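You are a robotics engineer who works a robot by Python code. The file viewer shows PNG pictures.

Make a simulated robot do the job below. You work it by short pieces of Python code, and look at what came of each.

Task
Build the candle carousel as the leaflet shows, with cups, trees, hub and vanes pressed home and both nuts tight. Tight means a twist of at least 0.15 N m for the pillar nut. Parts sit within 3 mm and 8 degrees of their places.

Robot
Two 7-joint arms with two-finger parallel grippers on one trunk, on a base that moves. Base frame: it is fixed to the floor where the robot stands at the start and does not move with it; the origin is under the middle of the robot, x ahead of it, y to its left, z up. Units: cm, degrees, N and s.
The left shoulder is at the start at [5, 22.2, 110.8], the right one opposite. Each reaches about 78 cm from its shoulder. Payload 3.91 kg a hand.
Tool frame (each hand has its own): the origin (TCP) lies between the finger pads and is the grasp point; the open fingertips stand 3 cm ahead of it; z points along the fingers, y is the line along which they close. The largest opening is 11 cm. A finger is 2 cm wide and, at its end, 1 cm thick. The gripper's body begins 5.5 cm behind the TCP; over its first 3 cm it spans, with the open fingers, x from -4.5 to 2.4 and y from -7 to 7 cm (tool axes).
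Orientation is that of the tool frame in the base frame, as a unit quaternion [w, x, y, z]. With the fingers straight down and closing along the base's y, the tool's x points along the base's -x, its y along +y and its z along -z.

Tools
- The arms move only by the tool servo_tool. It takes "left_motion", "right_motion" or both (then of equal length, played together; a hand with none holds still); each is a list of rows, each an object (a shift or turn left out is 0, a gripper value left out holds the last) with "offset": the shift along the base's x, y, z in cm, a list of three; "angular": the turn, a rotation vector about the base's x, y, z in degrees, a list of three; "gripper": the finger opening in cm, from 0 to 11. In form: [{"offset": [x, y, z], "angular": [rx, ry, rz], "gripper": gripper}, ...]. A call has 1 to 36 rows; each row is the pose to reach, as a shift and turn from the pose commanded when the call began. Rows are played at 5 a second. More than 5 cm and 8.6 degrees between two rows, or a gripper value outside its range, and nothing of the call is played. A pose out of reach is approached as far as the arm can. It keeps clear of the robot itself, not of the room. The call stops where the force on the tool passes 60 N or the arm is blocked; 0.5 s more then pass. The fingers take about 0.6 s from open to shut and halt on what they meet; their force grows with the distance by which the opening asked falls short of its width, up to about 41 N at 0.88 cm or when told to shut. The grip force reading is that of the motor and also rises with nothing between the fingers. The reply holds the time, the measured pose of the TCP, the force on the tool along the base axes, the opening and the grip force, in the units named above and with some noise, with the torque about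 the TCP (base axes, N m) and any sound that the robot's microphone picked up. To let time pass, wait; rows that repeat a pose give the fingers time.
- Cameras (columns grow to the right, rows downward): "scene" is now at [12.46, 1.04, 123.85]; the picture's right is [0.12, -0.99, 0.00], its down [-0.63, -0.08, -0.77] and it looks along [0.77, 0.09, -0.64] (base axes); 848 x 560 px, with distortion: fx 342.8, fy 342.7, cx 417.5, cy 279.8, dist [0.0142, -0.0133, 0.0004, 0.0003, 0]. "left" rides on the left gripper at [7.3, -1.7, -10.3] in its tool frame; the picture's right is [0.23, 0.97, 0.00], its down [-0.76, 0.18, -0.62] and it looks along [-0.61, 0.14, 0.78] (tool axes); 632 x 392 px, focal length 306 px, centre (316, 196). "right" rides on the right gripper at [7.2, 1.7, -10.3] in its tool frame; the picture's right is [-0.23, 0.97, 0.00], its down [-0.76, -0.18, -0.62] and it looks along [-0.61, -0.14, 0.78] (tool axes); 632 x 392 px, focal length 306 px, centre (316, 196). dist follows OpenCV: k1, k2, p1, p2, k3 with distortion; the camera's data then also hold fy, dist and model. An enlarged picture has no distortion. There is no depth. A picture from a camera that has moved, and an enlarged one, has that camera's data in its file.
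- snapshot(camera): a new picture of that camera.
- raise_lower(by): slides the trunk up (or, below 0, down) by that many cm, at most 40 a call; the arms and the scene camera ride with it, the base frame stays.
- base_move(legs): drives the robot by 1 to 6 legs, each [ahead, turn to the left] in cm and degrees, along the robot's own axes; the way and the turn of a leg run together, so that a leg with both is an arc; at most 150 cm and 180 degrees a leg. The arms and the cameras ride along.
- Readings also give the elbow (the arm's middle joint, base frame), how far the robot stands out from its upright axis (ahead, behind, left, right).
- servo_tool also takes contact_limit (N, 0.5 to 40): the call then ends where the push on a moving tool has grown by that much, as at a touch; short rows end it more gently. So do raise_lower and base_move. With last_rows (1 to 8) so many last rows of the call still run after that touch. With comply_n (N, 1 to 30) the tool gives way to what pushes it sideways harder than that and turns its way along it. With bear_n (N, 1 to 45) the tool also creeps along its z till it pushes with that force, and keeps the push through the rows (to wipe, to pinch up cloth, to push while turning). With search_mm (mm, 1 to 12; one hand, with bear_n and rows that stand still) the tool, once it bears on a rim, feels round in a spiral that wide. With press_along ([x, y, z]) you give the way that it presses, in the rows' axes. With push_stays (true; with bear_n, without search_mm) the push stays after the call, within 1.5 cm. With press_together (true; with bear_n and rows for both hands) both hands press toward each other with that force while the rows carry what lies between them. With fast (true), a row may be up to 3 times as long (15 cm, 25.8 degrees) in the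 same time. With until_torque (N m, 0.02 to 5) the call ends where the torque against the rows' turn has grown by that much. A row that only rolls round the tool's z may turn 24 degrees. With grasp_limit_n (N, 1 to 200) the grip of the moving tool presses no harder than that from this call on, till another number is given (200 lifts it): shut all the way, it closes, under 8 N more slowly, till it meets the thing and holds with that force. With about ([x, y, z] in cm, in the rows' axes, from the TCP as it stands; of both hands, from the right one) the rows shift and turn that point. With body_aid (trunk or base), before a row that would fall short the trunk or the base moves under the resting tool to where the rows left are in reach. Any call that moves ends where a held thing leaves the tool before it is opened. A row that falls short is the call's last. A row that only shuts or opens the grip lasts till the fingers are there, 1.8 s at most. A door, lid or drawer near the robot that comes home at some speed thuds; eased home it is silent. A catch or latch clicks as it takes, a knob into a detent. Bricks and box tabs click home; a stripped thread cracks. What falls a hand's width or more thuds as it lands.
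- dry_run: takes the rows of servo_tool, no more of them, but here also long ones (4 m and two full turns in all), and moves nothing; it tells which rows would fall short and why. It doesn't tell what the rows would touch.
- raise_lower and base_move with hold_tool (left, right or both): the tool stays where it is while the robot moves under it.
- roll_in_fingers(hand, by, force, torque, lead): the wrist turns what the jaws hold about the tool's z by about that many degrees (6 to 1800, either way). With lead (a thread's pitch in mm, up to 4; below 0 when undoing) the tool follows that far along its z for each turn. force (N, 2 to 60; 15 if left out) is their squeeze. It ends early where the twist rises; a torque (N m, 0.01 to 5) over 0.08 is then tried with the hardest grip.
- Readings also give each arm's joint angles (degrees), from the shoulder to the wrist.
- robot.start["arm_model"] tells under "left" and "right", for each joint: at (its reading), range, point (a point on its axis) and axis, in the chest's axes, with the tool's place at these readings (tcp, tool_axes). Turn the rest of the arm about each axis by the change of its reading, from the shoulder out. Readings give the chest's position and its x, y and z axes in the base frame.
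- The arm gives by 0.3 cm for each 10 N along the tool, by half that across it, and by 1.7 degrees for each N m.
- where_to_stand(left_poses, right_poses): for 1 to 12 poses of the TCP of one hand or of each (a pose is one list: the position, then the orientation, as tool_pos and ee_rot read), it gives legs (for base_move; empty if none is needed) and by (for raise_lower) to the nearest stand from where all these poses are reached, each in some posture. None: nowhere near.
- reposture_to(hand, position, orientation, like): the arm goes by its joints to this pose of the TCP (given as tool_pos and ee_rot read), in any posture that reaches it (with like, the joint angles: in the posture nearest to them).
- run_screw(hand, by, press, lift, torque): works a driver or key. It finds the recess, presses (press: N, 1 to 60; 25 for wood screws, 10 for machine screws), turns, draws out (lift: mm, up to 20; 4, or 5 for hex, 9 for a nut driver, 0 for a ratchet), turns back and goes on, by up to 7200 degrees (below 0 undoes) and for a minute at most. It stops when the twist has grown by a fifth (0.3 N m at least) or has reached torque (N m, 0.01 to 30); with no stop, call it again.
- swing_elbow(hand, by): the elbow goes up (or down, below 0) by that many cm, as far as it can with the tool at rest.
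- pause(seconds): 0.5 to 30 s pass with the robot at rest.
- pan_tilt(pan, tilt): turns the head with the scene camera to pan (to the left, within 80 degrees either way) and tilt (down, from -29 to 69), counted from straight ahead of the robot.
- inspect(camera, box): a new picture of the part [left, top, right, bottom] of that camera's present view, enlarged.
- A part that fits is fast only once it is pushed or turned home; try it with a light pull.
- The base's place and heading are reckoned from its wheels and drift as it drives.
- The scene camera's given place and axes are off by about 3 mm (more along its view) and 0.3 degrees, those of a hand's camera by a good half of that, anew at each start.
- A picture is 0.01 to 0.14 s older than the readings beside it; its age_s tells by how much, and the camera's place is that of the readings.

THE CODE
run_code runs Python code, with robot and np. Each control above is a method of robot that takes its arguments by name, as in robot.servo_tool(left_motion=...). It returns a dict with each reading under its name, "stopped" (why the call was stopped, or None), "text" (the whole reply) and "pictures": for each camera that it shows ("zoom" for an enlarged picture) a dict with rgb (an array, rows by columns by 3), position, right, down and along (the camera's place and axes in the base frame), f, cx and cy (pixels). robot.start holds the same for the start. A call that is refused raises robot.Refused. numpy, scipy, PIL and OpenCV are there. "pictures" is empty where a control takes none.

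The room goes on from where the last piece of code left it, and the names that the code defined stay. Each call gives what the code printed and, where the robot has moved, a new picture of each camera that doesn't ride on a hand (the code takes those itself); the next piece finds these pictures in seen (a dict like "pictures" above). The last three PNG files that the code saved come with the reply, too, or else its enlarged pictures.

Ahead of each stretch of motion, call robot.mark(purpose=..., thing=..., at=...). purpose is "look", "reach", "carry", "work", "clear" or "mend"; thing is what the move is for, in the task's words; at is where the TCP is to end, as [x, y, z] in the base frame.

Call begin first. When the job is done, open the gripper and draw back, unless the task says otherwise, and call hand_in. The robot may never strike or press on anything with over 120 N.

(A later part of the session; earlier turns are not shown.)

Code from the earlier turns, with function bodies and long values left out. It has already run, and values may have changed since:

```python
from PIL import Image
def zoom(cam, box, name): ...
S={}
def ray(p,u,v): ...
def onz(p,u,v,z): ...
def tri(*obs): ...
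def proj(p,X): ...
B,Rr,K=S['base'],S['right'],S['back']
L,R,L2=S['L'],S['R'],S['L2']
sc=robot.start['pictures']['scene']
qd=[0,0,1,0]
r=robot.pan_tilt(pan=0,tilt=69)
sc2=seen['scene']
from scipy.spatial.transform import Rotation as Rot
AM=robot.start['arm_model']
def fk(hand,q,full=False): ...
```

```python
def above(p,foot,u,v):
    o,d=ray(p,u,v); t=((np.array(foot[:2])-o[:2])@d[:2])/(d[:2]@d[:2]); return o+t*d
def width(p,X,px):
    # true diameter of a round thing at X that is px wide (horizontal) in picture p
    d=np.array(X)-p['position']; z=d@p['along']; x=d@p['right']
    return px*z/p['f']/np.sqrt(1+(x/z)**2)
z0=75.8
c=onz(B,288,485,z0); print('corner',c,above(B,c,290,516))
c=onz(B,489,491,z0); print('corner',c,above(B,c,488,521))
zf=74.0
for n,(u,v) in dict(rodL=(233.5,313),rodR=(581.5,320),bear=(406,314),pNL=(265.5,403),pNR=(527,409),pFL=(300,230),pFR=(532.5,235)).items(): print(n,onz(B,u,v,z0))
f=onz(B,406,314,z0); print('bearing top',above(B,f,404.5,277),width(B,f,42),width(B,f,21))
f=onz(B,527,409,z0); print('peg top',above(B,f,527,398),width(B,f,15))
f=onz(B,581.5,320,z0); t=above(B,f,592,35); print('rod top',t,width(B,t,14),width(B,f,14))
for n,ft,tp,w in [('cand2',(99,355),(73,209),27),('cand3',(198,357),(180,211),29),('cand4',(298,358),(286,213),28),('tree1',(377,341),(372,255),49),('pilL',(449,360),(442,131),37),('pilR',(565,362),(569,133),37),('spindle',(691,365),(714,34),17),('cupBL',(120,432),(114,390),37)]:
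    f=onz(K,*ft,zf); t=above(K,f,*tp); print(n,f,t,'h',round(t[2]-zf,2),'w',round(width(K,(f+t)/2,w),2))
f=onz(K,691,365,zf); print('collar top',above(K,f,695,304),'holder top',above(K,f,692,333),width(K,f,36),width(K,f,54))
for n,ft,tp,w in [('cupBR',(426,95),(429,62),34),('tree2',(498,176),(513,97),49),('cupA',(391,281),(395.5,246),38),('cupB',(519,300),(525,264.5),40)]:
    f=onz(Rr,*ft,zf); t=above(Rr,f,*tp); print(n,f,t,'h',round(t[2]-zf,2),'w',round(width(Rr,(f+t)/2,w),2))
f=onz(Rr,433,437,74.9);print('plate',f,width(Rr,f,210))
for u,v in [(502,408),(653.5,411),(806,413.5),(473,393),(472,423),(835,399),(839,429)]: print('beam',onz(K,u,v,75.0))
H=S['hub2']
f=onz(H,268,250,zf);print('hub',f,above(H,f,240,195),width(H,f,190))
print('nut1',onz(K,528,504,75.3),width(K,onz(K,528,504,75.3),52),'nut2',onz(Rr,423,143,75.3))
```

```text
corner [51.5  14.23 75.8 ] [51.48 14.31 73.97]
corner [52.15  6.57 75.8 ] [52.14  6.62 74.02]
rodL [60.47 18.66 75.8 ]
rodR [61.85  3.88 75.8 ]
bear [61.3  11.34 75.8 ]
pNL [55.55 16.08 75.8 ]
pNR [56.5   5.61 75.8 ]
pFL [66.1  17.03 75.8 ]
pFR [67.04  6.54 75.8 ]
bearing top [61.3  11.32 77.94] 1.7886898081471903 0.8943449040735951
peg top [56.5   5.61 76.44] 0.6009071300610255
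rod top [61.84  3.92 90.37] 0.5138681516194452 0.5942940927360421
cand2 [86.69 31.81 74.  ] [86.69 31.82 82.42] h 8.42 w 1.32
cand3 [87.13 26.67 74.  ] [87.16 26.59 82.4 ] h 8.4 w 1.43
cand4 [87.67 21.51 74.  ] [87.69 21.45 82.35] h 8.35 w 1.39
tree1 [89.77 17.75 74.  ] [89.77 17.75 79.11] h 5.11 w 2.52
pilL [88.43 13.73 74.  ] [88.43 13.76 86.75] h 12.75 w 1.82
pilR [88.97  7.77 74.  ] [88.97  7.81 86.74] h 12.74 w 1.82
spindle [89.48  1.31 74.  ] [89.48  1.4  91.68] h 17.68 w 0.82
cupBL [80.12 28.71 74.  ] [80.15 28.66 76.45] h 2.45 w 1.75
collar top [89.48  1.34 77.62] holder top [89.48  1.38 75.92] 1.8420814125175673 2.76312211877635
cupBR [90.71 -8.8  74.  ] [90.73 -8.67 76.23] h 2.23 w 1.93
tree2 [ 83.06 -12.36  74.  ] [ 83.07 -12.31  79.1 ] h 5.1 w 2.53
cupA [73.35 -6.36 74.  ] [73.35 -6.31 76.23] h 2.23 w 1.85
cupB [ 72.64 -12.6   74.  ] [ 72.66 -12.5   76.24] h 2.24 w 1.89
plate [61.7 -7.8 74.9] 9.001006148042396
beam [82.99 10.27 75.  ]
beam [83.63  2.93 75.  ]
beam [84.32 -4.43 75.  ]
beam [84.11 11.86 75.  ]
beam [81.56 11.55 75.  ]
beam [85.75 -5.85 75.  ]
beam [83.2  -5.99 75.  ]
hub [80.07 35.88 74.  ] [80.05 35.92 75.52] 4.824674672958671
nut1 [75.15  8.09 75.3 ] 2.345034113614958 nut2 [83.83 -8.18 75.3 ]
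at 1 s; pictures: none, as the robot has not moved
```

```python
robot.mark(purpose="reach",thing="candle cups (stand nearer to the tray)",at=[56.3,14.2,107.7])
r=robot.base_move(legs=[[6.5,47],[12.8,-22]])
print(r['text'])
r=robot.pan_tilt(pan=-30,tilt=45)
last=r
print(r['text'])
```

```text
t: 5.3
left_tool_pos: [40.45, 42.45, 107.99]
left_ee_rot: [0.0, -0.218, 0.976, -0.001]
left_wrist_force: [-0.4, 0.4, -1.3]
left_torque: [-0.02, 0.03, -0.01]
left_opening: 11.02
left_grasp_force: 0.0
left_joint angles: [122.3, 50.8, -95.4, 115.2, 116.9, -99.0, 65.7]
left_elbow: [17.66, 59.28, 121.47]
right_tool_pos: [56.39, 14.26, 107.76]
right_ee_rot: [0.0, -0.218, 0.976, 0.0]
right_wrist_force: [0.4, 0.8, 0.1]
right_torque: [0.03, -0.02, -0.02]
right_opening: 10.99
right_grasp_force: 0.0
right_joint angles: [95.3, 35.2, -64.9, 107.5, -76.3, 115.2, -103.6]
right_elbow: [59.51, -11.29, 113.9]
trunk travel left (down, up): [-35.0, 13.2]
robot x, y, heading: [16.23, 10.13, 25.4]
stands out: [42.7, 29.3, 50.1, 44.7]
chest position: [16.12, 9.99, 110.85]
chest axes: [[0.9052, 0.425, -0.0002], [-0.425, 0.9052, 0.0001], [0.0002, 0.0, 1.0]]
head pan, tilt: [-0.1, 68.7]
t: 6.6
left_tool_pos: [40.49, 42.46, 107.98]
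left_ee_rot: [0.0, -0.218, 0.976, -0.001]
left_wrist_force: [-0.1, 0.1, -0.2]
left_torque: [0.01, 0.04, 0.04]
left_opening: 11.02
left_grasp_force: 0.1
left_joint angles: [122.3, 50.8, -95.4, 115.2, 116.9, -99.0, 65.7]
left_elbow: [17.99, 59.32, 121.55]
right_tool_pos: [56.41, 14.27, 107.77]
right_ee_rot: [0.0, -0.217, 0.976, 0.0]
right_wrist_force: [0.5, -0.1, -0.4]
right_torque: [0.04, 0.02, -0.03]
right_opening: 10.99
right_grasp_force: 0.1
right_joint angles: [95.3, 35.1, -64.9, 107.5, -76.3, 115.2, -103.6]
right_elbow: [59.66, -11.42, 114.11]
trunk travel left (down, up): [-35.0, 13.2]
robot x, y, heading: [16.26, 10.16, 25.3]
stands out: [42.6, 29.3, 50.1, 44.7]
chest position: [16.14, 10.02, 110.85]
chest axes: [[0.9054, 0.4246, 0.0], [-0.4246, 0.9054, 0.0], [0.0, 0.0, 1.0]]
head pan, tilt: [-30.0, 45.0]
at 7 s; pictures: scene
```

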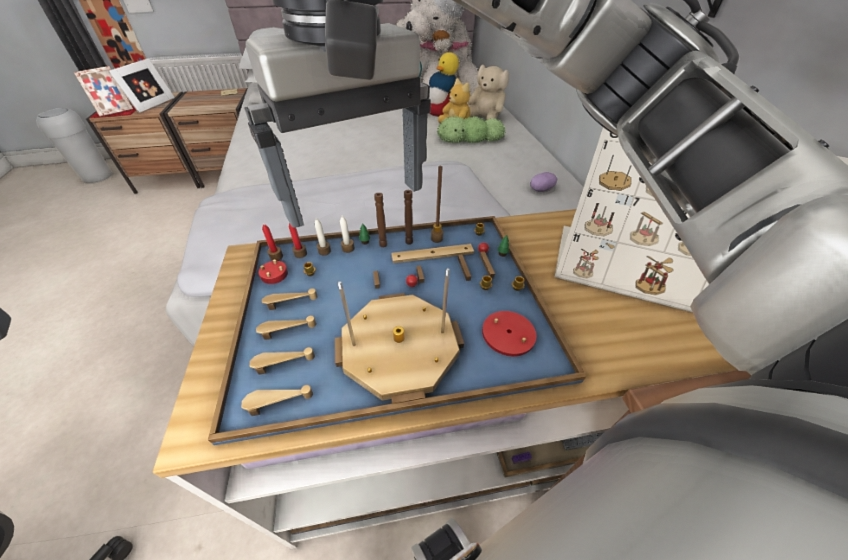

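```python
sc3=seen['scene']
print({k:(v if k!='rgb' else v.shape) for k,v in sc3.items()})
S['base3']=zoom('scene',[325,275,475,405],'a.png')
S['right3']=zoom('scene',[420,215,560,360],'b.png')
S['left3']=zoom('scene',[230,210,380,330],'c.png')
S['back3']=zoom('scene',[340,160,490,295],'d.png')
S['vanes3']=zoom('scene',[220,280,360,420],'e.png')
im=Image.open('a.png');im.save('a.png');Image.open('b.png').save('b.png');Image.open('d.png').save('c2.png')
```

```text
{'position': array([ 27.97,  11.05, 123.05]), 'right': array([-0.08, -1.  ,  0.  ]), 'down': array([-0.7 ,  0.06, -0.71]), 'along': array([ 0.7 , -0.06, -0.71]), 'f': 342.8, 'cx': 417.5, 'cy': 279.8, 'fy': 342.7, 'dist': array([ 0.01, -0.01,  0.  ,  0.  ,  0.  ]), 'model': 'radial', 'age_s': 0.045, 'rgb': (560, 848, 3)}
at 7 s; pictures: a.png, b.png, c2.png
```

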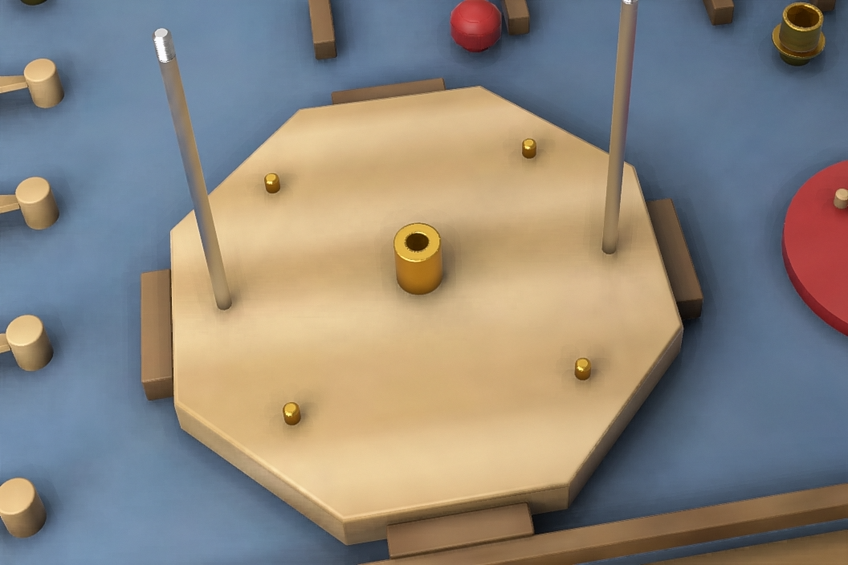

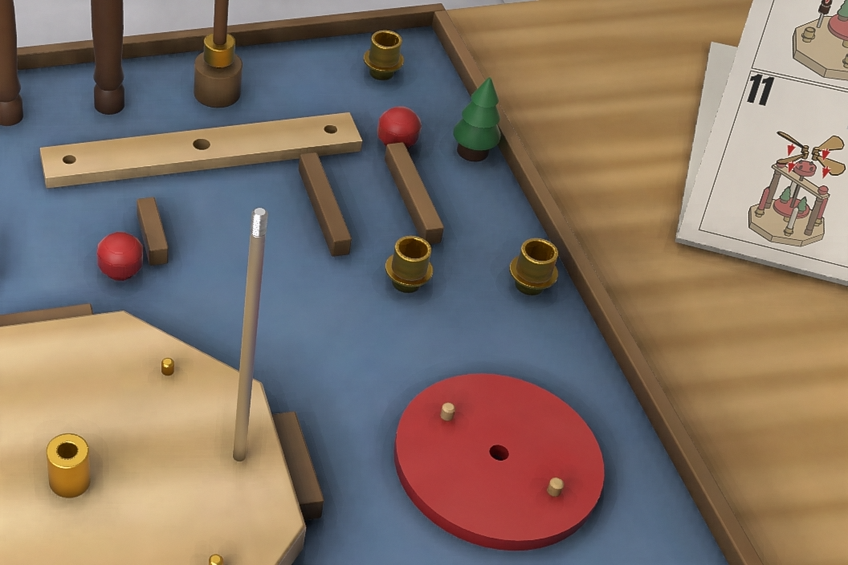

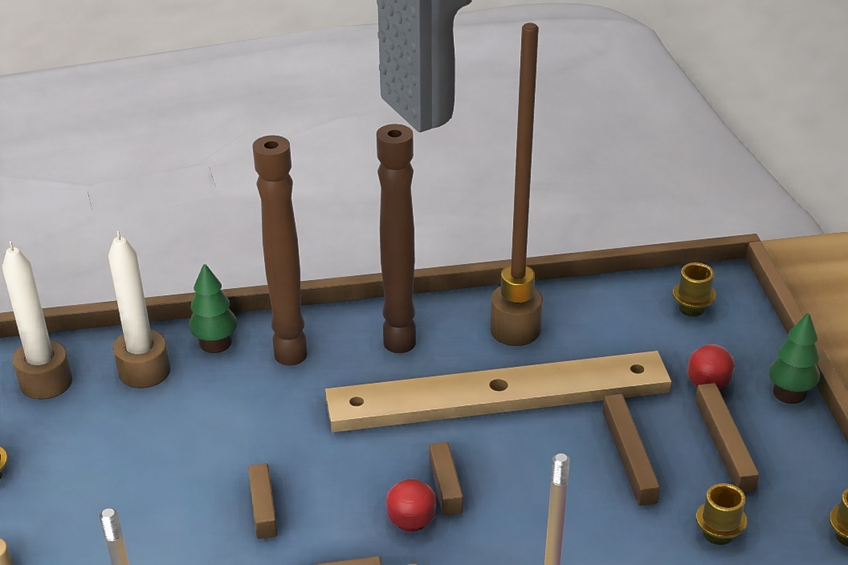

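```python
r=robot.snapshot(camera='right');p=r['pictures']['right'];print({k:(v if k!='rgb' else v.shape) for k,v in p.items()})
Image.fromarray(p['rgb']).resize((1264,784),Image.LANCZOS).save('right.png')
z=zoom('scene',[555,115,705,260],'b.png')
Image.open('c.png').save('c3.png')
```

```text
{'position': array([ 49.  ,  12.81, 118.04]), 'right': array([-0.21,  0.98, -0.  ]), 'down': array([0.76, 0.16, 0.62]), 'along': array([ 0.61,  0.13, -0.78]), 'f': 306.4, 'cx': 316.0, 'cy': 196.0, 'age_s': 0.035, 'rgb': (392, 632, 3)}
at 7 s; pictures: right.png, b.png, c3.png
```

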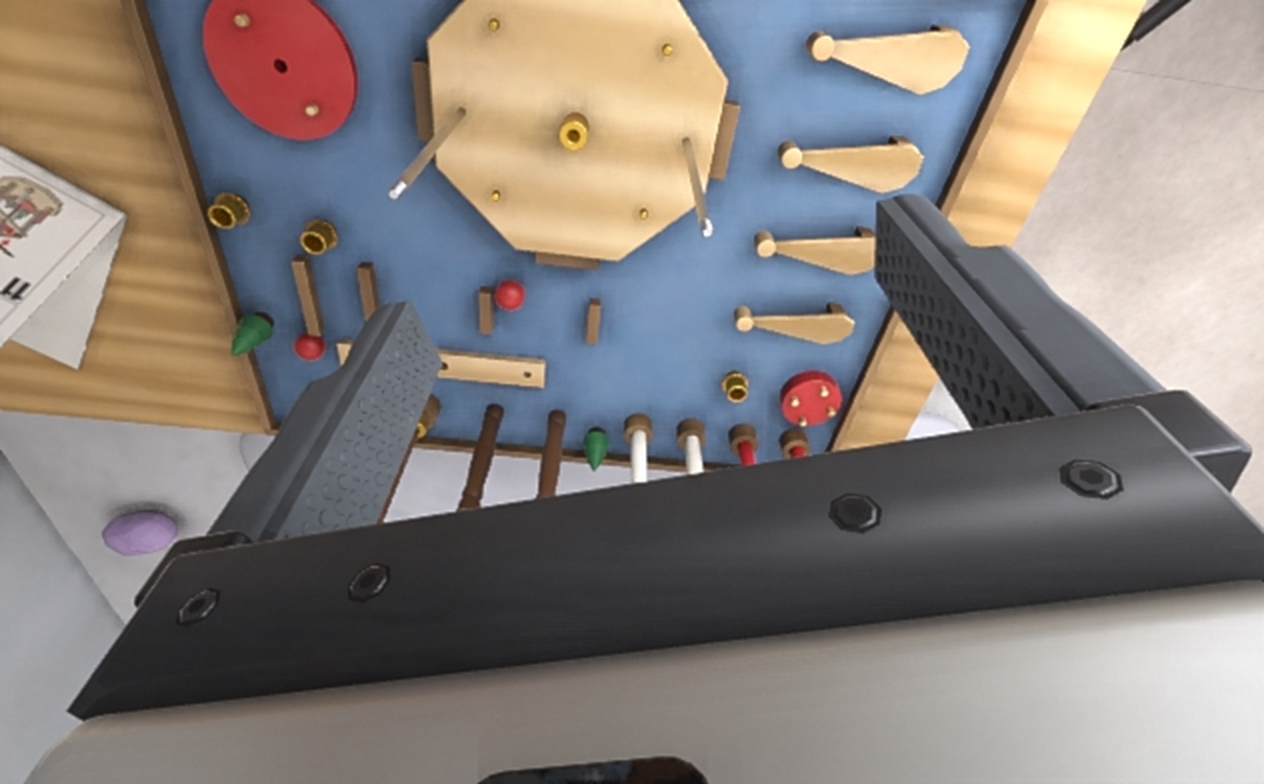

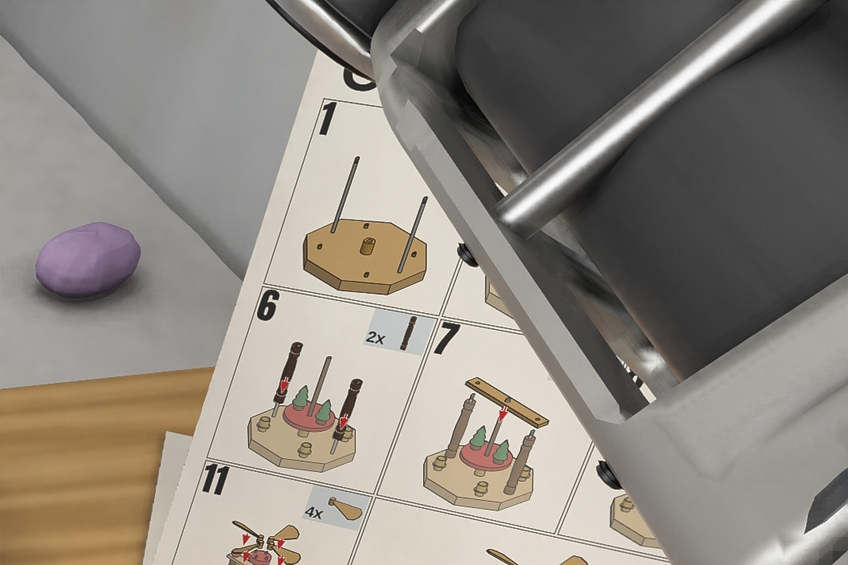

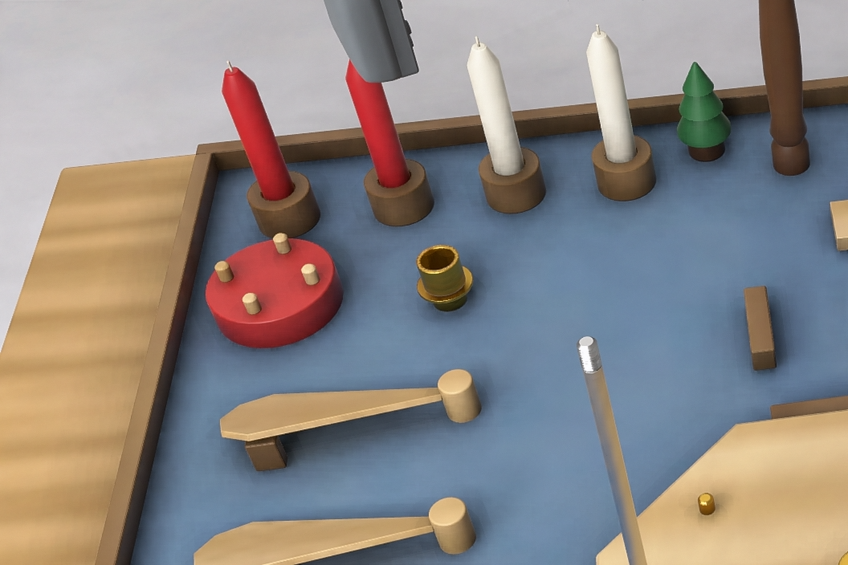

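```python
S['h1a']=zoom('right',[185,0,375,135],'a.png')
S['h1b']=zoom('right',[85,0,245,185],'b.png')
S['h1c']=zoom('right',[280,120,440,240],'c.png')
def show(p,name,k=2):
    im=Image.fromarray(p['rgb']); im.resize((im.width*k,im.height*k),Image.BICUBIC).save(name)
show(S['h1a'],'a.png');show(S['h1b'],'b.png');show(S['h1c'],'c.png')
for k in ['h1a','h1b','h1c']: print(S[k]['f'],S[k]['cx'],S[k]['cy'])
print(repr(last['right_tool_pos']),repr(last['right_ee_rot']),S['h1a']['right'].tolist())
```

```text
889.6 420.5 569.1
649.2 636.0 415.3
1000.8 172.3 248.3
[56.41, 14.27, 107.77] [0.0, -0.217, 0.976, 0.0] [-0.2068, 0.9783, -0.0006]
at 7 s; pictures: a.png, b.png, c.png
```

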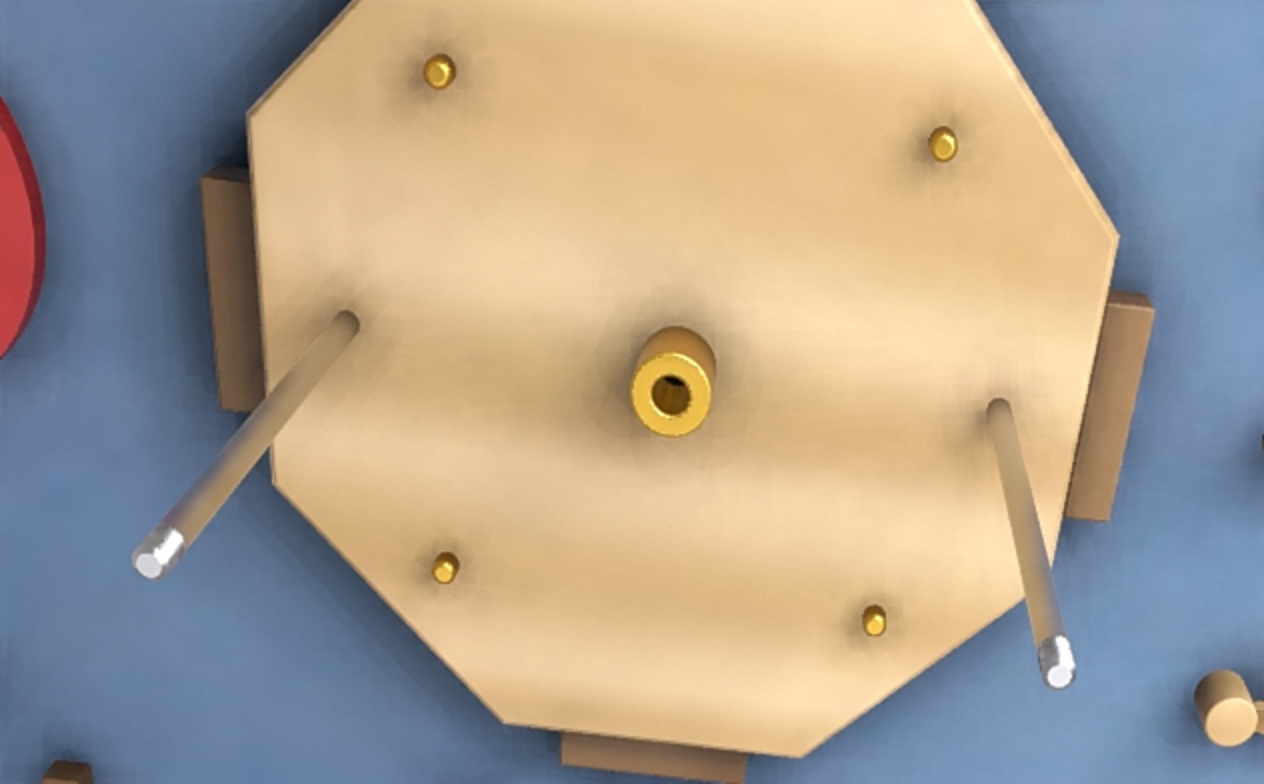

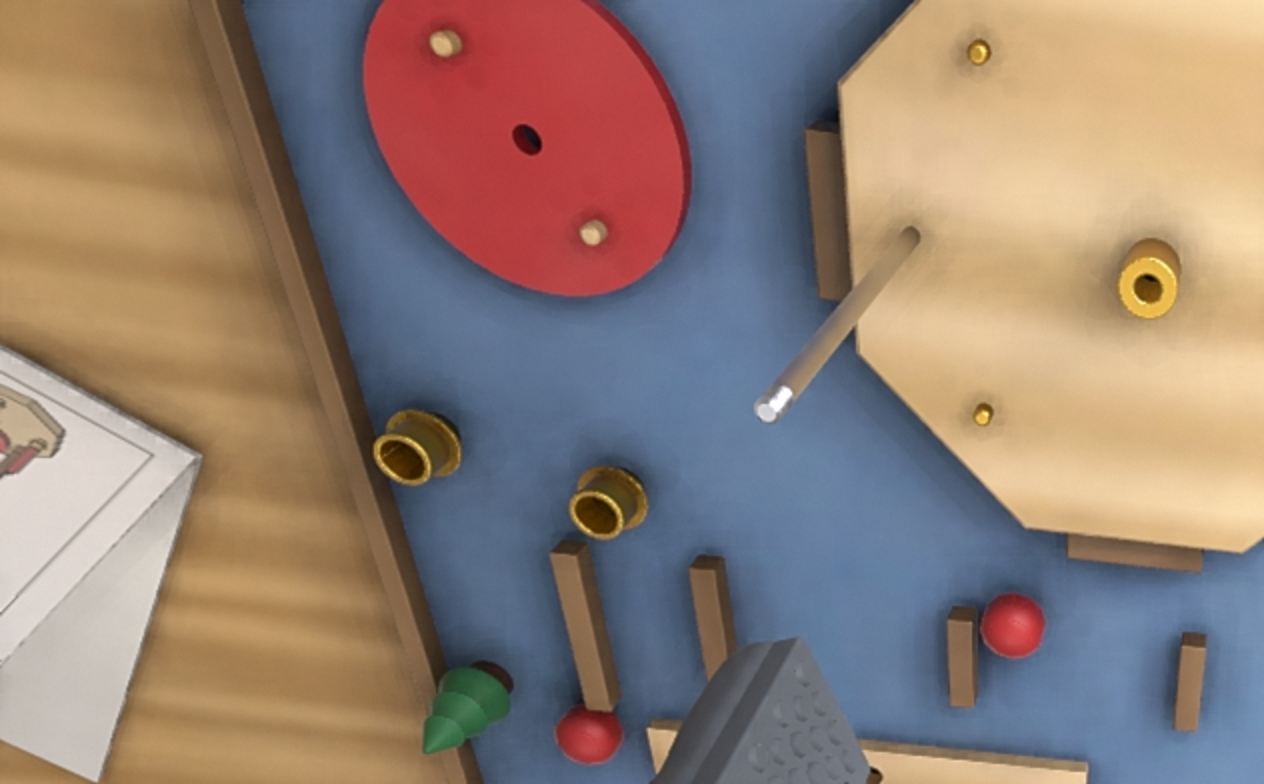

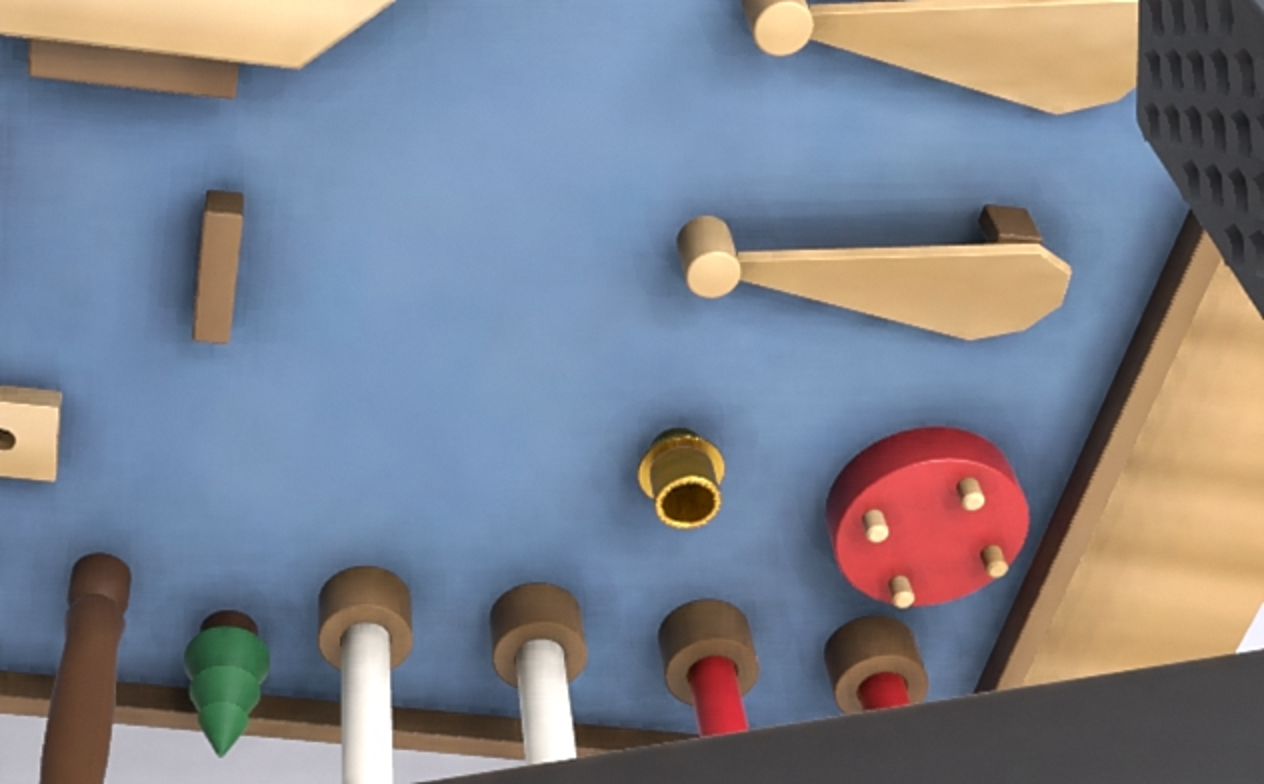

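```python
from scipy.optimize import least_squares
VIEWS=[]  # dict(p,cam,stand,pose,obs)
def addview(p,cam,stand,obs,k=1,sig=1.0):
    key=(cam,tuple(np.round(p['position'],2)))
    VIEWS.append(dict(p=p,cam=cam,stand=stand,pose=key,obs={n:(u/k,v/k) for n,(u,v) in obs.items()},sig=sig))
addview(B,'scene',0,dict(bear=(404.5,277),pNL=(265,393),pNR=(527,399),pFL=(299.5,221),pFR=(532.5,226),rodL=(191,28),rodR=(592,35),v1=(23,424),v2=(63.5,307),v3=(99,206),v4=(130.5,117),cupBL=(139,29),nut1=(519.5,133),cupA=(818,160),bL=(495,45),bC=(634,47.5),bR=(773.5,49.5)))
addview(Rr,'scene',0,dict(plH=(433,437),plP1=(391,388.5),plP2=(480,467.5),cupA=(395.5,246),cupB=(525,264.5),cupBR=(429,62),nut1=(109,217),nut2=(423,143),tree2=(513,97)))
addview(K,'scene',0,dict(tree1=(372,255),pilL=(442,131),pilR=(569,133),sp=(714,34),c2=(73,202),c3=(180,203),c4=(285,206)))
addview(L,'left',0,dict(bear=(277,238),pNL=(382,153),pNR=(180,129),pFL=(373,302),pFR=(195,284)))
addview(L2,'left',0,dict(v1=(228,90),v2=(207,192),v3=(190,280)))
addview(R,'right',0,dict(plH=(245.5,178.5),plP1=(283,209),plP2=(209.5,157),cupA=(293,336),cupB=(193,344),nut1=(523,306)))
addview(S['base2'],'scene',0,dict(bear=(299,317),pNL=(194,438),pNR=(421,422),pFL=(196,275),pFR=(409,261),rodL=(38,36),rodR=(437,13),plH=(701,365.5),plP1=(663,322),plP2=(742,389),cupA=(663.5,173),cupB=(786,183),bL=(354,78.5),bC=(488,70),bR=(620,62)))
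addview(S['base3'],'scene',1,dict(bear=(417,241.5),pNL=(291,408),pNR=(583.5,364),pFL=(271.5,178),pFR=(529.5,143),rodL=(161.5,34),v1=(16,493),v2=(25,329),v3=(33,189),v4=(40.5,69),cupA=(803,15),nut1=(476,24)))
addview(S['right3'],'scene',1,dict(plH=(499,452.5),plP1=(448,407.5),plP2=(556.5,483),cupA=(412.5,248),cupB=(538.5,251),cupBR=(386,40),nut1=(120,255),nut2=(399,127),tree2=(489,77),rodR=(260,212.5),bL=(69,159.5),bC=(201,144.5),bR=(331,129),bear=(67,450.5)))
addview(S['back3'],'scene',1,dict(tree1=(205,264),pilL=(271,145),pilR=(394.5,133.5),sp=(530,27),c3=(11,242),c4=(118,231),bL=(357,401.5),bC=(498.5,385),bR=(637,369),cupBR=(697,273),tree2=(808,313)))
addview(S['left3'],'scene',1,dict(c1=(228,63),c3=(476.5,38),c4=(598,25),tree1=(695,62),cupBL=(438,258),v4=(455,381),v3=(447,511),h1=(221.5,266),h2=(280,238),h3=(308.5,269),h4=(249.5,298),rodL=(586.5,342)))
addview(S['h1a'],'right',1,dict(bear=(671,395),pNR=(437,74),pNL=(943.5,148),pFR=(443.5,573),pFL=(875,626),rodR=(148.5,565),rodL=(1059,676),v3=(1232,720)),k=2)
addview(S['h1b'],'right',1,dict(plH=(527,139),plP2=(442,44),plP1=(592,234),cupB=(402,459),cupA=(597,514),nut1=(1013,626),nut2=(589,734),tree2=(424,753)),k=2)
addview(S['h1c'],'right',1,dict(v4=(714,274),v3=(782,29),cupBL=(688,502),tree1=(221,757),h1=(997,568),h2=(904,599),h3=(878,532),h4=(974,500)),k=2)
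CAL={c:np.zeros(6) for c in ['scene','left','right']}
STAND={0:np.zeros(3),1:np.zeros(3)}; REF=1
LM={}
def corr(p,c6,st=None,j6=None):
    Rm=np.array([p['right'],p['down'],p['along']]).T
    U,_,Vt=np.linalg.svd(Rm);Rm=U@Vt
    pos=np.array(p['position'],float)+Rm@c6[:3]; Rm=Rm@Rot.from_rotvec(np.radians(c6[3:])).as_matrix()
    if j6 is not None: pos=pos+j6[:3]; Rm=Rot.from_rotvec(np.radians(j6[3:])).as_matrix()@Rm
    if st is not None:
        Z=Rot.from_rotvec([0,0,np.radians(st[2])]).as_matrix(); c0=np.array([16.,10,0]); pos=Z@(pos-c0)+c0+[st[0],st[1],0]; Rm=Z@Rm
    q=dict(p);q['position']=pos;q['right'],q['down'],q['along']=Rm.T;return q
def projN(p,X):
    d=np.asarray(X,float)-p['position'];z=d@p['along']
    return np.stack([p['cx']+p['f']*(d@p['right'])/z,p['cy']+p['f']*(d@p['down'])/z],-1)
JIT={}
def BA(verbose=True,jt=0.04,jr=0.06):
    names=sorted({n for v in VIEWS for n in v['obs']})
    names=[n for n in names if len({v['pose'] for v in VIEWS if n in v['obs']})>=2]
    for n in names:
        if n not in LM: LM[n]=tri(*[(v['p'],*v['obs'][n]) for v in VIEWS if n in v['obs']])[0]
    poses=sorted({v['pose'] for v in VIEWS}); sts=[s for s in STAND if s!=REF]; cams=list(CAL)
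    x0=np.concatenate([np.ravel([LM[n] for n in names])]+[CAL[c] for c in cams]+[STAND[s] for s in sts]+[JIT.get(k,np.zeros(6)) for k in poses])
    def un(x):
        i=3*len(names);lm=dict(zip(names,x[:i].reshape(-1,3)))
        cal={c:x[i+6*j:i+6*j+6] for j,c in enumerate(cams)};i+=6*len(cams)
        st={s:x[i+3*j:i+3*j+3] for j,s in enumerate(sts)};st[REF]=np.zeros(3);i+=3*len(sts)
        return lm,cal,st,{k:x[i+6*j:i+6*j+6] for j,k in enumerate(poses)}
    def res(x,rep=False):
        lm,cal,st,jit=un(x);out=[]
        for iv,v in enumerate(VIEWS):
            ns=[n for n in v['obs'] if n in lm]
            if not ns: continue
            q=corr(v['p'],cal[v['cam']],st[v['stand']],jit[v['pose']])
            e=projN(q,[lm[n] for n in ns])-np.array([v['obs'][n] for n in ns])
            if rep: print(iv,v['cam'],'rms %.2f'%np.sqrt((e**2).mean()),[(n,np.round(ee,1).tolist()) for n,ee in zip(ns,e) if np.abs(ee).max()>1.8], 'jit',jit[v['pose']])
            out.append(e.ravel()/(0.7*v['sig']))
        for c in cams: out.append(cal[c]/(np.array([.3,.3,.5,.3,.3,.3]) if c=='scene' else np.array([.18,.18,.25,.18,.18,.18])))
        for s in sts: out.append(st[s]/np.array([1,1,1.]))
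        for k in poses: out.append(jit[k]/(np.array([jt]*3+[jr]*3)*(2 if k[0]=='scene' else 1)))
        return np.concatenate(out)
    s=least_squares(res,x0,loss='soft_l1',f_scale=2.0)
    lm,cal,st,jit=un(s.x);LM.update(lm);CAL.update(cal);STAND.update(st);JIT.update(jit)
    C=np.linalg.inv(s.jac.T@s.jac);sd=np.sqrt(np.diag(C))
    if verbose:
        res(s.x,True)
        print(CAL,STAND)
        print('cal sd',sd[3*len(names):3*len(names)+18].reshape(3,6))
    return dict(zip(names,sd[:3*len(names)].reshape(-1,3)))
SD=BA()
for n in SD: print(n,LM[n],SD[n])
```

```text
0 scene rms 0.30 [] jit [ 0.01 -0.02  0.02  0.   -0.    0.07]
1 scene rms 0.54 [] jit [ 0.01 -0.02  0.02  0.   -0.    0.07]
2 scene rms 0.33 [] jit [ 0.01 -0.02  0.02  0.   -0.    0.07]
3 left rms 0.34 [] jit [ 0.   -0.    0.    0.02 -0.   -0.02]
4 left rms 0.31 [] jit [ 0.   -0.    0.    0.02 -0.   -0.02]
5 right rms 0.41 [] jit [-0.    0.01  0.01  0.04 -0.02 -0.01]
6 scene rms 0.22 [] jit [-0.01 -0.01 -0.02 -0.02  0.04  0.  ]
7 scene rms 0.40 [] jit [-0.03  0.04 -0.01  0.01  0.01 -0.07]
8 scene rms 0.29 [] jit [-0.03  0.04 -0.01  0.01  0.01 -0.07]
9 scene rms 0.17 [] jit [-0.03  0.04 -0.01  0.01  0.01 -0.07]
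10 scene rms 0.35 [] jit [-0.03  0.04 -0.01  0.01  0.01 -0.07]
11 right rms 0.31 [] jit [ 0.01 -0.01 -0.01 -0.05  0.01  0.03]
12 right rms 0.41 [] jit [ 0.01 -0.01 -0.01 -0.05  0.01  0.03]
13 right rms 0.26 [] jit [ 0.01 -0.01 -0.01 -0.05  0.01  0.03]
{'scene': array([-0.11,  0.42, -0.33, -0.34,  0.01,  0.01]), 'left': array([-0.03,  0.04, -0.06, -0.03,  0.02,  0.23]), 'right': array([-0.06,  0.01,  0.05,  0.01,  0.11, -0.13])} {0: array([ 0.23,  0.16, -0.2 ]), 1: array([0., 0., 0.])}
cal sd [[0.14 0.14 0.15 0.14 0.13 0.13]
 [0.15 0.15 0.17 0.15 0.15 0.15]
 [0.14 0.14 0.18 0.13 0.13 0.13]]
bC [84.24  2.96 73.64] [0.47 0.21 0.45]
bL [83.55 10.44 73.65] [0.47 0.18 0.46]
bR [84.81 -4.51 73.72] [0.47 0.25 0.45]
bear [61.22 11.47 77.08] [0.26 0.15 0.39]
c3 [87.74 26.94 81.66] [0.6  0.21 0.45]
c4 [88.52 21.8  81.45] [0.57 0.19 0.43]
cupA [73.4  -6.37 75.37] [0.35 0.25 0.41]
cupB [ 72.67 -12.64  75.33] [0.34 0.29 0.41]
cupBL [80.62 29.11 75.2 ] [0.43 0.2  0.44]
cupBR [90.73 -8.78 75.33] [0.55 0.29 0.46]
h1 [81.24 38.5  74.94] [0.46 0.26 0.47]
h2 [82.91 36.37 74.92] [0.48 0.25 0.47]
h3 [80.66 34.68 75.  ] [0.45 0.24 0.47]
h4 [79.   36.81 75.04] [0.43 0.25 0.46]
nut1 [75.54  8.2  74.01] [0.38 0.18 0.43]
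nut2 [84.31 -8.33 74.02] [0.45 0.28 0.44]
pFL [66.14 17.22 75.39] [0.3  0.15 0.41]
pFR [67.03  6.63 75.43] [0.3  0.17 0.4 ]
pNL [55.55 16.31 75.41] [0.22 0.14 0.4 ]
pNR [56.42  5.72 75.47] [0.23 0.17 0.4 ]
pilL [88.57 13.85 85.89] [0.56 0.18 0.39]
pilR [89.2   7.86 85.83] [0.55 0.19 0.38]
plH [61.91 -7.91 73.7 ] [0.27 0.24 0.41]
plP1 [64.17 -6.04 74.28] [0.28 0.23 0.41]
plP2 [59.66 -9.72 74.32] [0.25 0.25 0.41]
rodL [60.66 18.98 89.56] [0.25 0.14 0.3 ]
rodR [61.91  3.99 89.6 ] [0.25 0.17 0.29]
sp [89.65  1.39 90.85] [0.54 0.22 0.34]
tree1 [90.33 17.95 77.9 ] [0.53 0.18 0.43]
tree2 [ 83.18 -12.45  78.16] [0.43 0.3  0.4 ]
v1 [53.62 25.94 74.41] [0.23 0.16 0.43]
v2 [60.27 26.47 74.55] [0.28 0.17 0.44]
v3 [67.06 27.07 74.52] [0.31 0.17 0.42]
v4 [73.82 27.63 74.57] [0.37 0.18 0.43]
at 7 s; pictures: none, as the robot has not moved
```

```python
from scipy.spatial.transform import Slerp
from scipy.interpolate import PchipInterpolator
TH=4.8  # yaw of the carousel's base in the base frame
R0=np.diag([-1.,1,-1])
def ori(phi,t): return Rot.from_euler('z',phi+TH,degrees=True).as_matrix()@Rot.from_euler('y',-t,degrees=True).as_matrix()@R0
def q2R(q): return Rot.from_quat([q[1],q[2],q[3],q[0]]).as_matrix()
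def R2q(Rm): q=Rot.from_matrix(Rm).as_quat(); return [float(q[3]),float(q[0]),float(q[1]),float(q[2])]
def tcp_from_tip(tip,phi,t): return np.array(tip,float)-3*ori(phi,t)[:,2]
# state of a hand: tip position (3 cm ahead of TCP), azimuth, tilt, opening
CMD={}
def sync(hand,r,phi=None,t=None):
    Rm=q2R(r[hand+'_ee_rot']);P=np.array(r[hand+'_tool_pos'])
    y=Rm[:,1];ph=np.degrees(np.arctan2(-y[0],y[1]))-TH
    if phi is not None: ph=ph+360*round((phi-ph)/360)
    f=np.array([np.cos(np.radians(ph+TH)),np.sin(np.radians(ph+TH)),0]);tt=np.degrees(np.arctan2(Rm[:,2]@f,-Rm[2,2]))
    CMD[hand]=dict(P=P,R=Rm,phi=ph,t=tt,g=CMD.get(hand,{}).get('g',11.0))
sync('right',last);sync('left',last)
def state(hand):
    c=CMD[hand];return np.concatenate([c['P']+3*c['R'][:,2],[c['phi'],c['t'],c['g']]])
def W(tip,phi,t,g): return np.array([*tip,phi,t,g],float)
def plan(hand,wps,v=4.0,w=8.0,start=None,ease=True,minrows=1):
    pts=np.array([state(hand) if start is None else start]+list(wps))
    def seglen(a,b):
        pa,pb=tcp_from_tip(a[:3],a[3],a[4]),tcp_from_tip(b[:3],b[3],b[4])
        return max(np.linalg.norm(pa-pb)/v,np.hypot(a[3]-b[3],a[4]-b[4])/w,abs(a[5]-b[5])/6,1e-3)
    s=np.concatenate([[0],np.cumsum([seglen(a,b) for a,b in zip(pts[:-1],pts[1:])])])
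    f=PchipInterpolator(s,pts,axis=0)
    ss=np.linspace(0,s[-1],400);D=f(ss)
    L=np.concatenate([[0],np.cumsum([seglen(a,b) if np.abs(a-b).max()>1e-9 else 0 for a,b in zip(D[:-1],D[1:])])])
    n=max(int(np.ceil(L[-1]+(1.0 if ease else 0))),minrows)
    wts=np.ones(n)
    if ease and n>=3: wts[0]=0.6;wts[-1]=0.4
    u=np.cumsum(wts)/wts.sum()*L[-1]
    out=f(np.interp(u,L,ss));out[-1]=pts[-1]
    return out
def rows_of(hand,st):
    c=CMD[hand];rows=[];prev=np.zeros(3)
    for s in st:
        P=tcp_from_tip(s[:3],s[3],s[4]);rv=Rot.from_matrix(ori(s[3],s[4])@c['R'].T).as_rotvec(degrees=True)
        a=np.linalg.norm(rv)
        if a>1e-6:
            alt=rv*(a-360)/a
            if np.linalg.norm(alt-prev)<np.linalg.norm(rv-prev): rv=alt
        prev=rv
        rows.append(dict(offset=[round(float(x),3) for x in P-c['P']],angular=[round(float(x),3) for x in rv],gripper=round(float(np.clip(s[5],0,11)),2)))
    return rows
def brief(hand,r):
    print('t',r['t'],'stopped',r['stopped'],'| pos',r[hand+'_tool_pos'],'F',r[hand+'_wrist_force'],'T',r[hand+'_torque'],'open',r[hand+'_opening'],'gf',r[hand+'_grasp_force'],'q',r[hand+'_joint angles'],'chest',r['chest position'])
    extra=[l for l in r['text'].split('\n') if not l.startswith(('t:','left_','right_','trunk travel','robot x','stands out','chest ','head pan'))]
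    if extra: print('  >>',extra)
def play(hand,st,quiet=False,**kw):
    global last
    for i in range(0,len(st),36):
        part=st[i:i+36]
        r=robot.servo_tool(**{hand+'_motion':rows_of(hand,part)},**kw);last=r
        s=part[-1]
        CMD[hand]=dict(P=tcp_from_tip(s[:3],s[3],s[4]),R=ori(s[3],s[4]),phi=s[3],t=s[4],g=s[5])
        if not quiet or r['stopped']: brief(hand,r)
        if r['stopped']: 
            sync(hand,r,phi=s[3]);break
        if not quiet: print('  cmd-meas',CMD[hand]['P']-r[hand+'_tool_pos'],Rot.from_matrix(CMD[hand]['R']@q2R(r[hand+'_ee_rot']).T).as_rotvec(degrees=True))
    return r
def dry(hand,st):
    r=robot.dry_run(**{hand+'_motion':rows_of(hand,st)});print(r['text']);return r
# ---- clearance model
def boxsd(Pt,c,h): 
    d=np.abs(Pt-c)-h; return np.linalg.norm(np.maximum(d,0),axis=-1)+np.minimum(d.max(-1),0)
def hand_sd(hand,Pt,g):
    sy=1 if hand=='right' else -1
    out={}
    A=Pt.copy();A[:,1]=np.abs(A[:,1])
    out['finger']=np.minimum(boxsd(A,np.array([0,g/2+.5,1.5]),np.array([1,.5,1.5])),boxsd(A,np.array([0,g/2+.75,-2.4]),np.array([1.15,.75,3.1])))
    out['body']=boxsd(Pt,np.array([-1.0,0,-8.2]),np.array([3.5,7,2.7]))
    d=np.stack([np.hypot(Pt[:,0],Pt[:,1])-4.6,np.abs(Pt[:,2]+17)-7],-1);out['wrist']=np.linalg.norm(np.maximum(d,0),axis=-1)+np.minimum(d.max(-1),0)
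    Rc=np.array([[-.23*sy,.97,0],[-.76,-.18*sy,-.62],[-.61,-.14*sy,.78]])
    out['cam']=boxsd((Pt-np.array([7.3,1.7*sy,-10.3]))@Rc.T,np.array([0,0,-1.5]),np.array([1.8,1.8,1.8]))
    return out
def cyl(c,r,z0,z1):
    zs=np.linspace(z0,z1,max(2,int((z1-z0)/0.5)+1));an=np.linspace(0,2*np.pi,max(8,int(r*14)),endpoint=False)
    return np.array([[c[0]+r*np.cos(a),c[1]+r*np.sin(a),z] for z in zs for a in an]+[[c[0],c[1],z1]])
def clearance(hand,st,OB,skip=(),thr=1.5):
    res={}
    dense=[st[0]]+[a+(b-a)*k for a,b in zip(st[:-1],st[1:]) for k in (1/3,2/3,1)]
    for i,s in enumerate(dense):
        Rm=ori(s[3],s[4]);P=tcp_from_tip(s[:3],s[3],s[4])
        for n,pts in OB.items():
            if n in skip: continue
            for k,d in hand_sd(hand,(pts-P)@Rm,s[5]).items():
                m=d.min()
                if m<res.get((n,k),(thr,))[0]: res[(n,k)]=(round(float(m),2),round(i/3,1))
    return dict(sorted(res.items(),key=lambda kv:kv[1][0]))
def build_obs():
    global ZB,ZF
    ZB=np.mean([LM[k][2] for k in ['pFL','pFR','pNL','pNR']])-0.7; ZF=ZB-1.8
    OB={}
    for n in ['rodL','rodR']: OB[n]=cyl(LM[n],.3,ZB,LM[n][2])
    OB['bear']=cyl(LM['bear'],.9,ZB,LM['bear'][2])
    for n in ['pilL','pilR']: OB[n]=cyl(LM[n],.95,ZF,LM[n][2])
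    OB['sp']=cyl(LM['sp'],.4,ZF,LM['sp'][2]);OB['sphold']=cyl(LM['sp'],1.4,ZF,ZF+2)
    for n in ['cupA','cupB','cupBL','cupBR']: OB[n]=np.vstack([cyl(LM[n],.9,ZF,ZF+2.4),cyl(LM[n],1.2,ZF+.8,ZF+1.05)])
    for n in ['tree1','tree2']: OB[n]=np.vstack([cyl(LM[n],1.27,ZF+1,ZF+1.5),cyl(LM[n],1.0,ZF+2,ZF+2.8),cyl(LM[n],.7,ZF+3,ZF+3.8),cyl(LM[n],.15,ZF+4,ZF+5.2)])
    for n in ['nut1','nut2']: OB[n]=cyl(LM[n],1.15,ZF,ZF+2.3)
    d=LM['c3']-LM['c4']
    for n,c in [('c4',LM['c4']),('c3',LM['c3']),('c2',LM['c3']+d),('c1',LM['c3']+2*d)]: OB[n]=cyl(c,.72,ZF,ZF+8.8);OB[n+'hold']=cyl(c,1.4,ZF,ZF+2)
    OB['hub']=cyl((LM['h1']+LM['h2']+LM['h3']+LM['h4'])/4,2.45,ZF,ZF+2.3)
    OB['plate']=cyl(LM['plH'],4.5,ZF,ZF+.9)
    for n in ['v1','v2','v3','v4']: OB[n]=np.vstack([cyl(LM[n],.75,ZF,ZF+1.8)]+[cyl(LM[n]+np.array([-.085,1,0])*k,.2+.15*k,ZF+1,ZF+2.2) for k in (2,4,6,8)])
    OB['beam']=np.vstack([cyl(LM['bC']+(LM['bL']-LM['bC'])*k,1.3,ZF,ZF+1) for k in np.linspace(-1.05,1.05,9)])
    return OB
OB=build_obs();print(ZB,ZF,state('right'))
# tray rim and loose rests
T3=corr(S['right3'],CAL['scene'])
for n,(u,v) in dict(rimBR=(440,8),rimR=(742,560),r1a=(310,157),r1b=(341,241),r2a=(397,148),r2b=(433,230),r3a=(147,200),r3b=(157,250)).items(): print(n,onz(T3,u,v,ZF+1.0))
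tipA=LM['cupA']*[1,1,0]+[0,0,ZF+1.3]
st=plan('right',[W([66,2,97],-70,0,8),W(tipA+[0,0,6],-160,8,4.5),W(tipA,-160,8,4.5)])
print(len(st),clearance('right',st,OB));dry('right',st)
```

```text
74.72292097450148 72.92292097450148 [ 56.41  14.27 104.77  20.27   0.    11.  ]
rimBR [ 95.7  -13.46  73.92]
rimR [ 55.51 -16.51  73.92]
r1a [82.37 -2.85 73.92]
r1b [75.7  -3.32 73.92]
r2a [82.71 -7.83 73.92]
r2b [76.1  -8.28 73.92]
r3a [79.67  6.46 73.92]
r3b [75.86  6.28 73.92]
26 {('cupA', 'finger'): (1.08, 25.0)}
every row is in reach
at 7 s; pictures: scene
```

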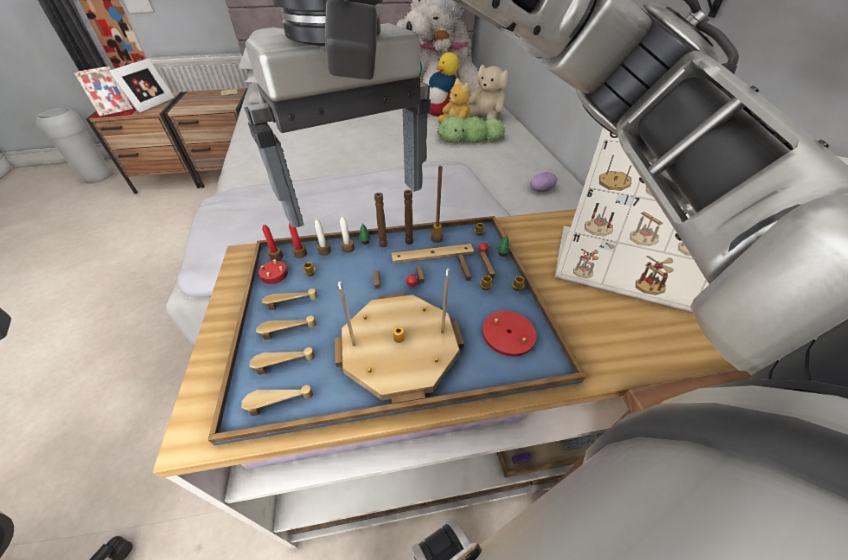

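```python
robot.mark(purpose="reach",thing="first candle cup",at=tcp_from_tip(tipA,-160,8).tolist())
st=plan('right',[W([65,4.5,96],-70,3,8)])
r=play('right',st)
r=robot.snapshot(camera='right');p=r['pictures']['right'];S['h2']=p
show(p,'right.png')
```

```text
t 9.9 stopped None | pos [64.9, 4.75, 98.94] F [-0.3, 0.2, 0.0] T [0.0, 0.0, 0.01] open 7.96 gf 0.1 q [101.3, 56.6, -90.6, 108.5, -83.2, 98.8, -37.5] chest [16.35, 10.08, 110.98]
  >> ["right joints allow a turn about the tool's z of: [210.0, -130.0]"]
  cmd-meas [ 0.03 -0.11  0.06] [ 0.02  0.26 -0.05]
at 10 s; pictures: scene, right.png
```

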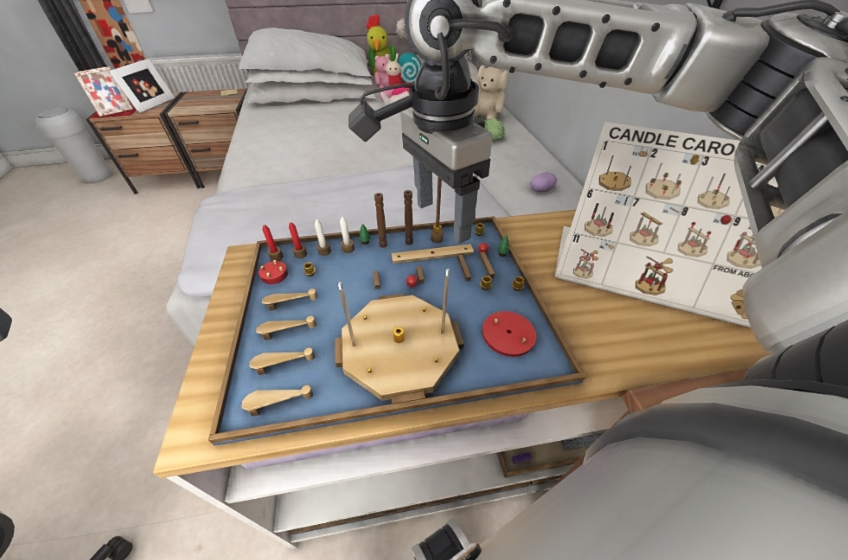

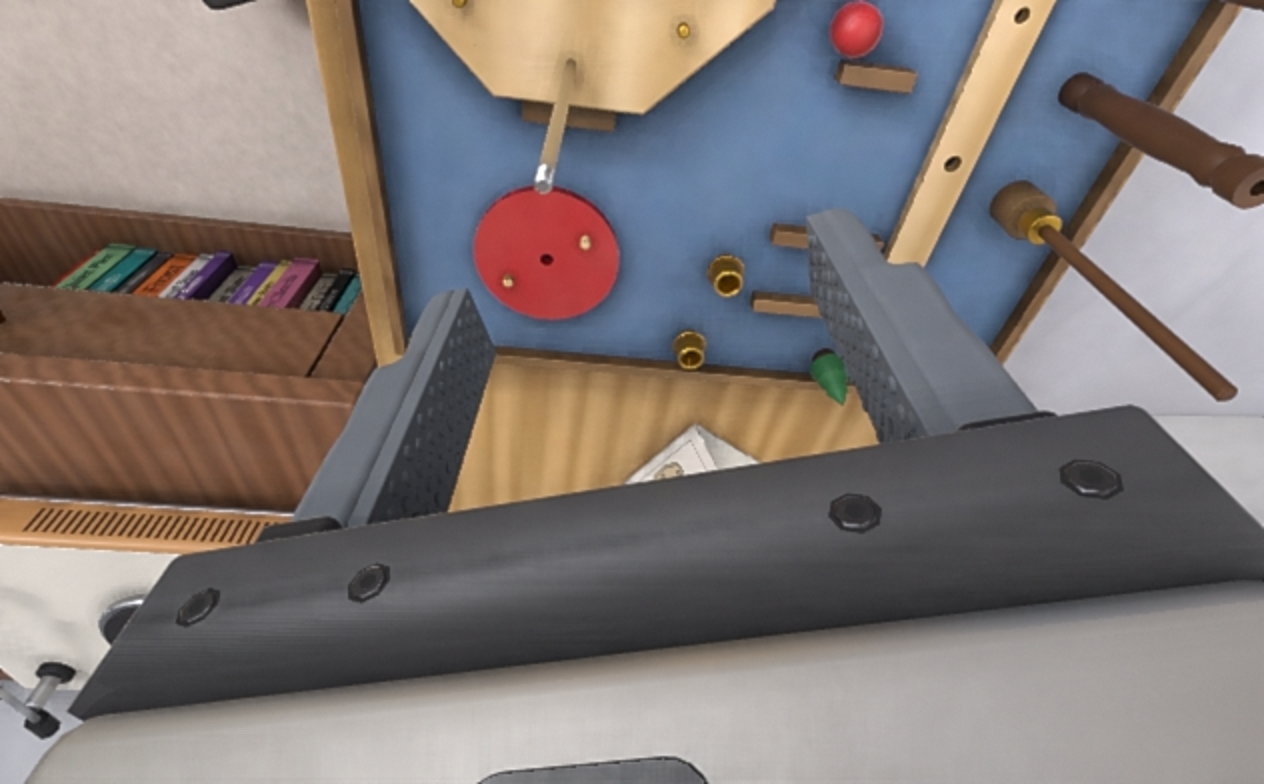

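```python
S['h2a']=zoom('right',[215,0,445,190],'a.png');show(S['h2a'],'a.png')
S['h2b']=zoom('right',[400,0,632,210],'b.png');show(S['h2b'],'b.png')
z=zoom('scene',[590,115,770,265],'c.png')
S['side']=robot.inspect(camera='scene',box=[335,70,515,250])['pictures']['zoom']
print(last['right_tool_pos'],S['h2a']['position'])
```

```text
[64.9, 4.75, 98.94] [ 63.15  12.52 108.85]
at 10 s; pictures: a.png, b.png, c.png
```

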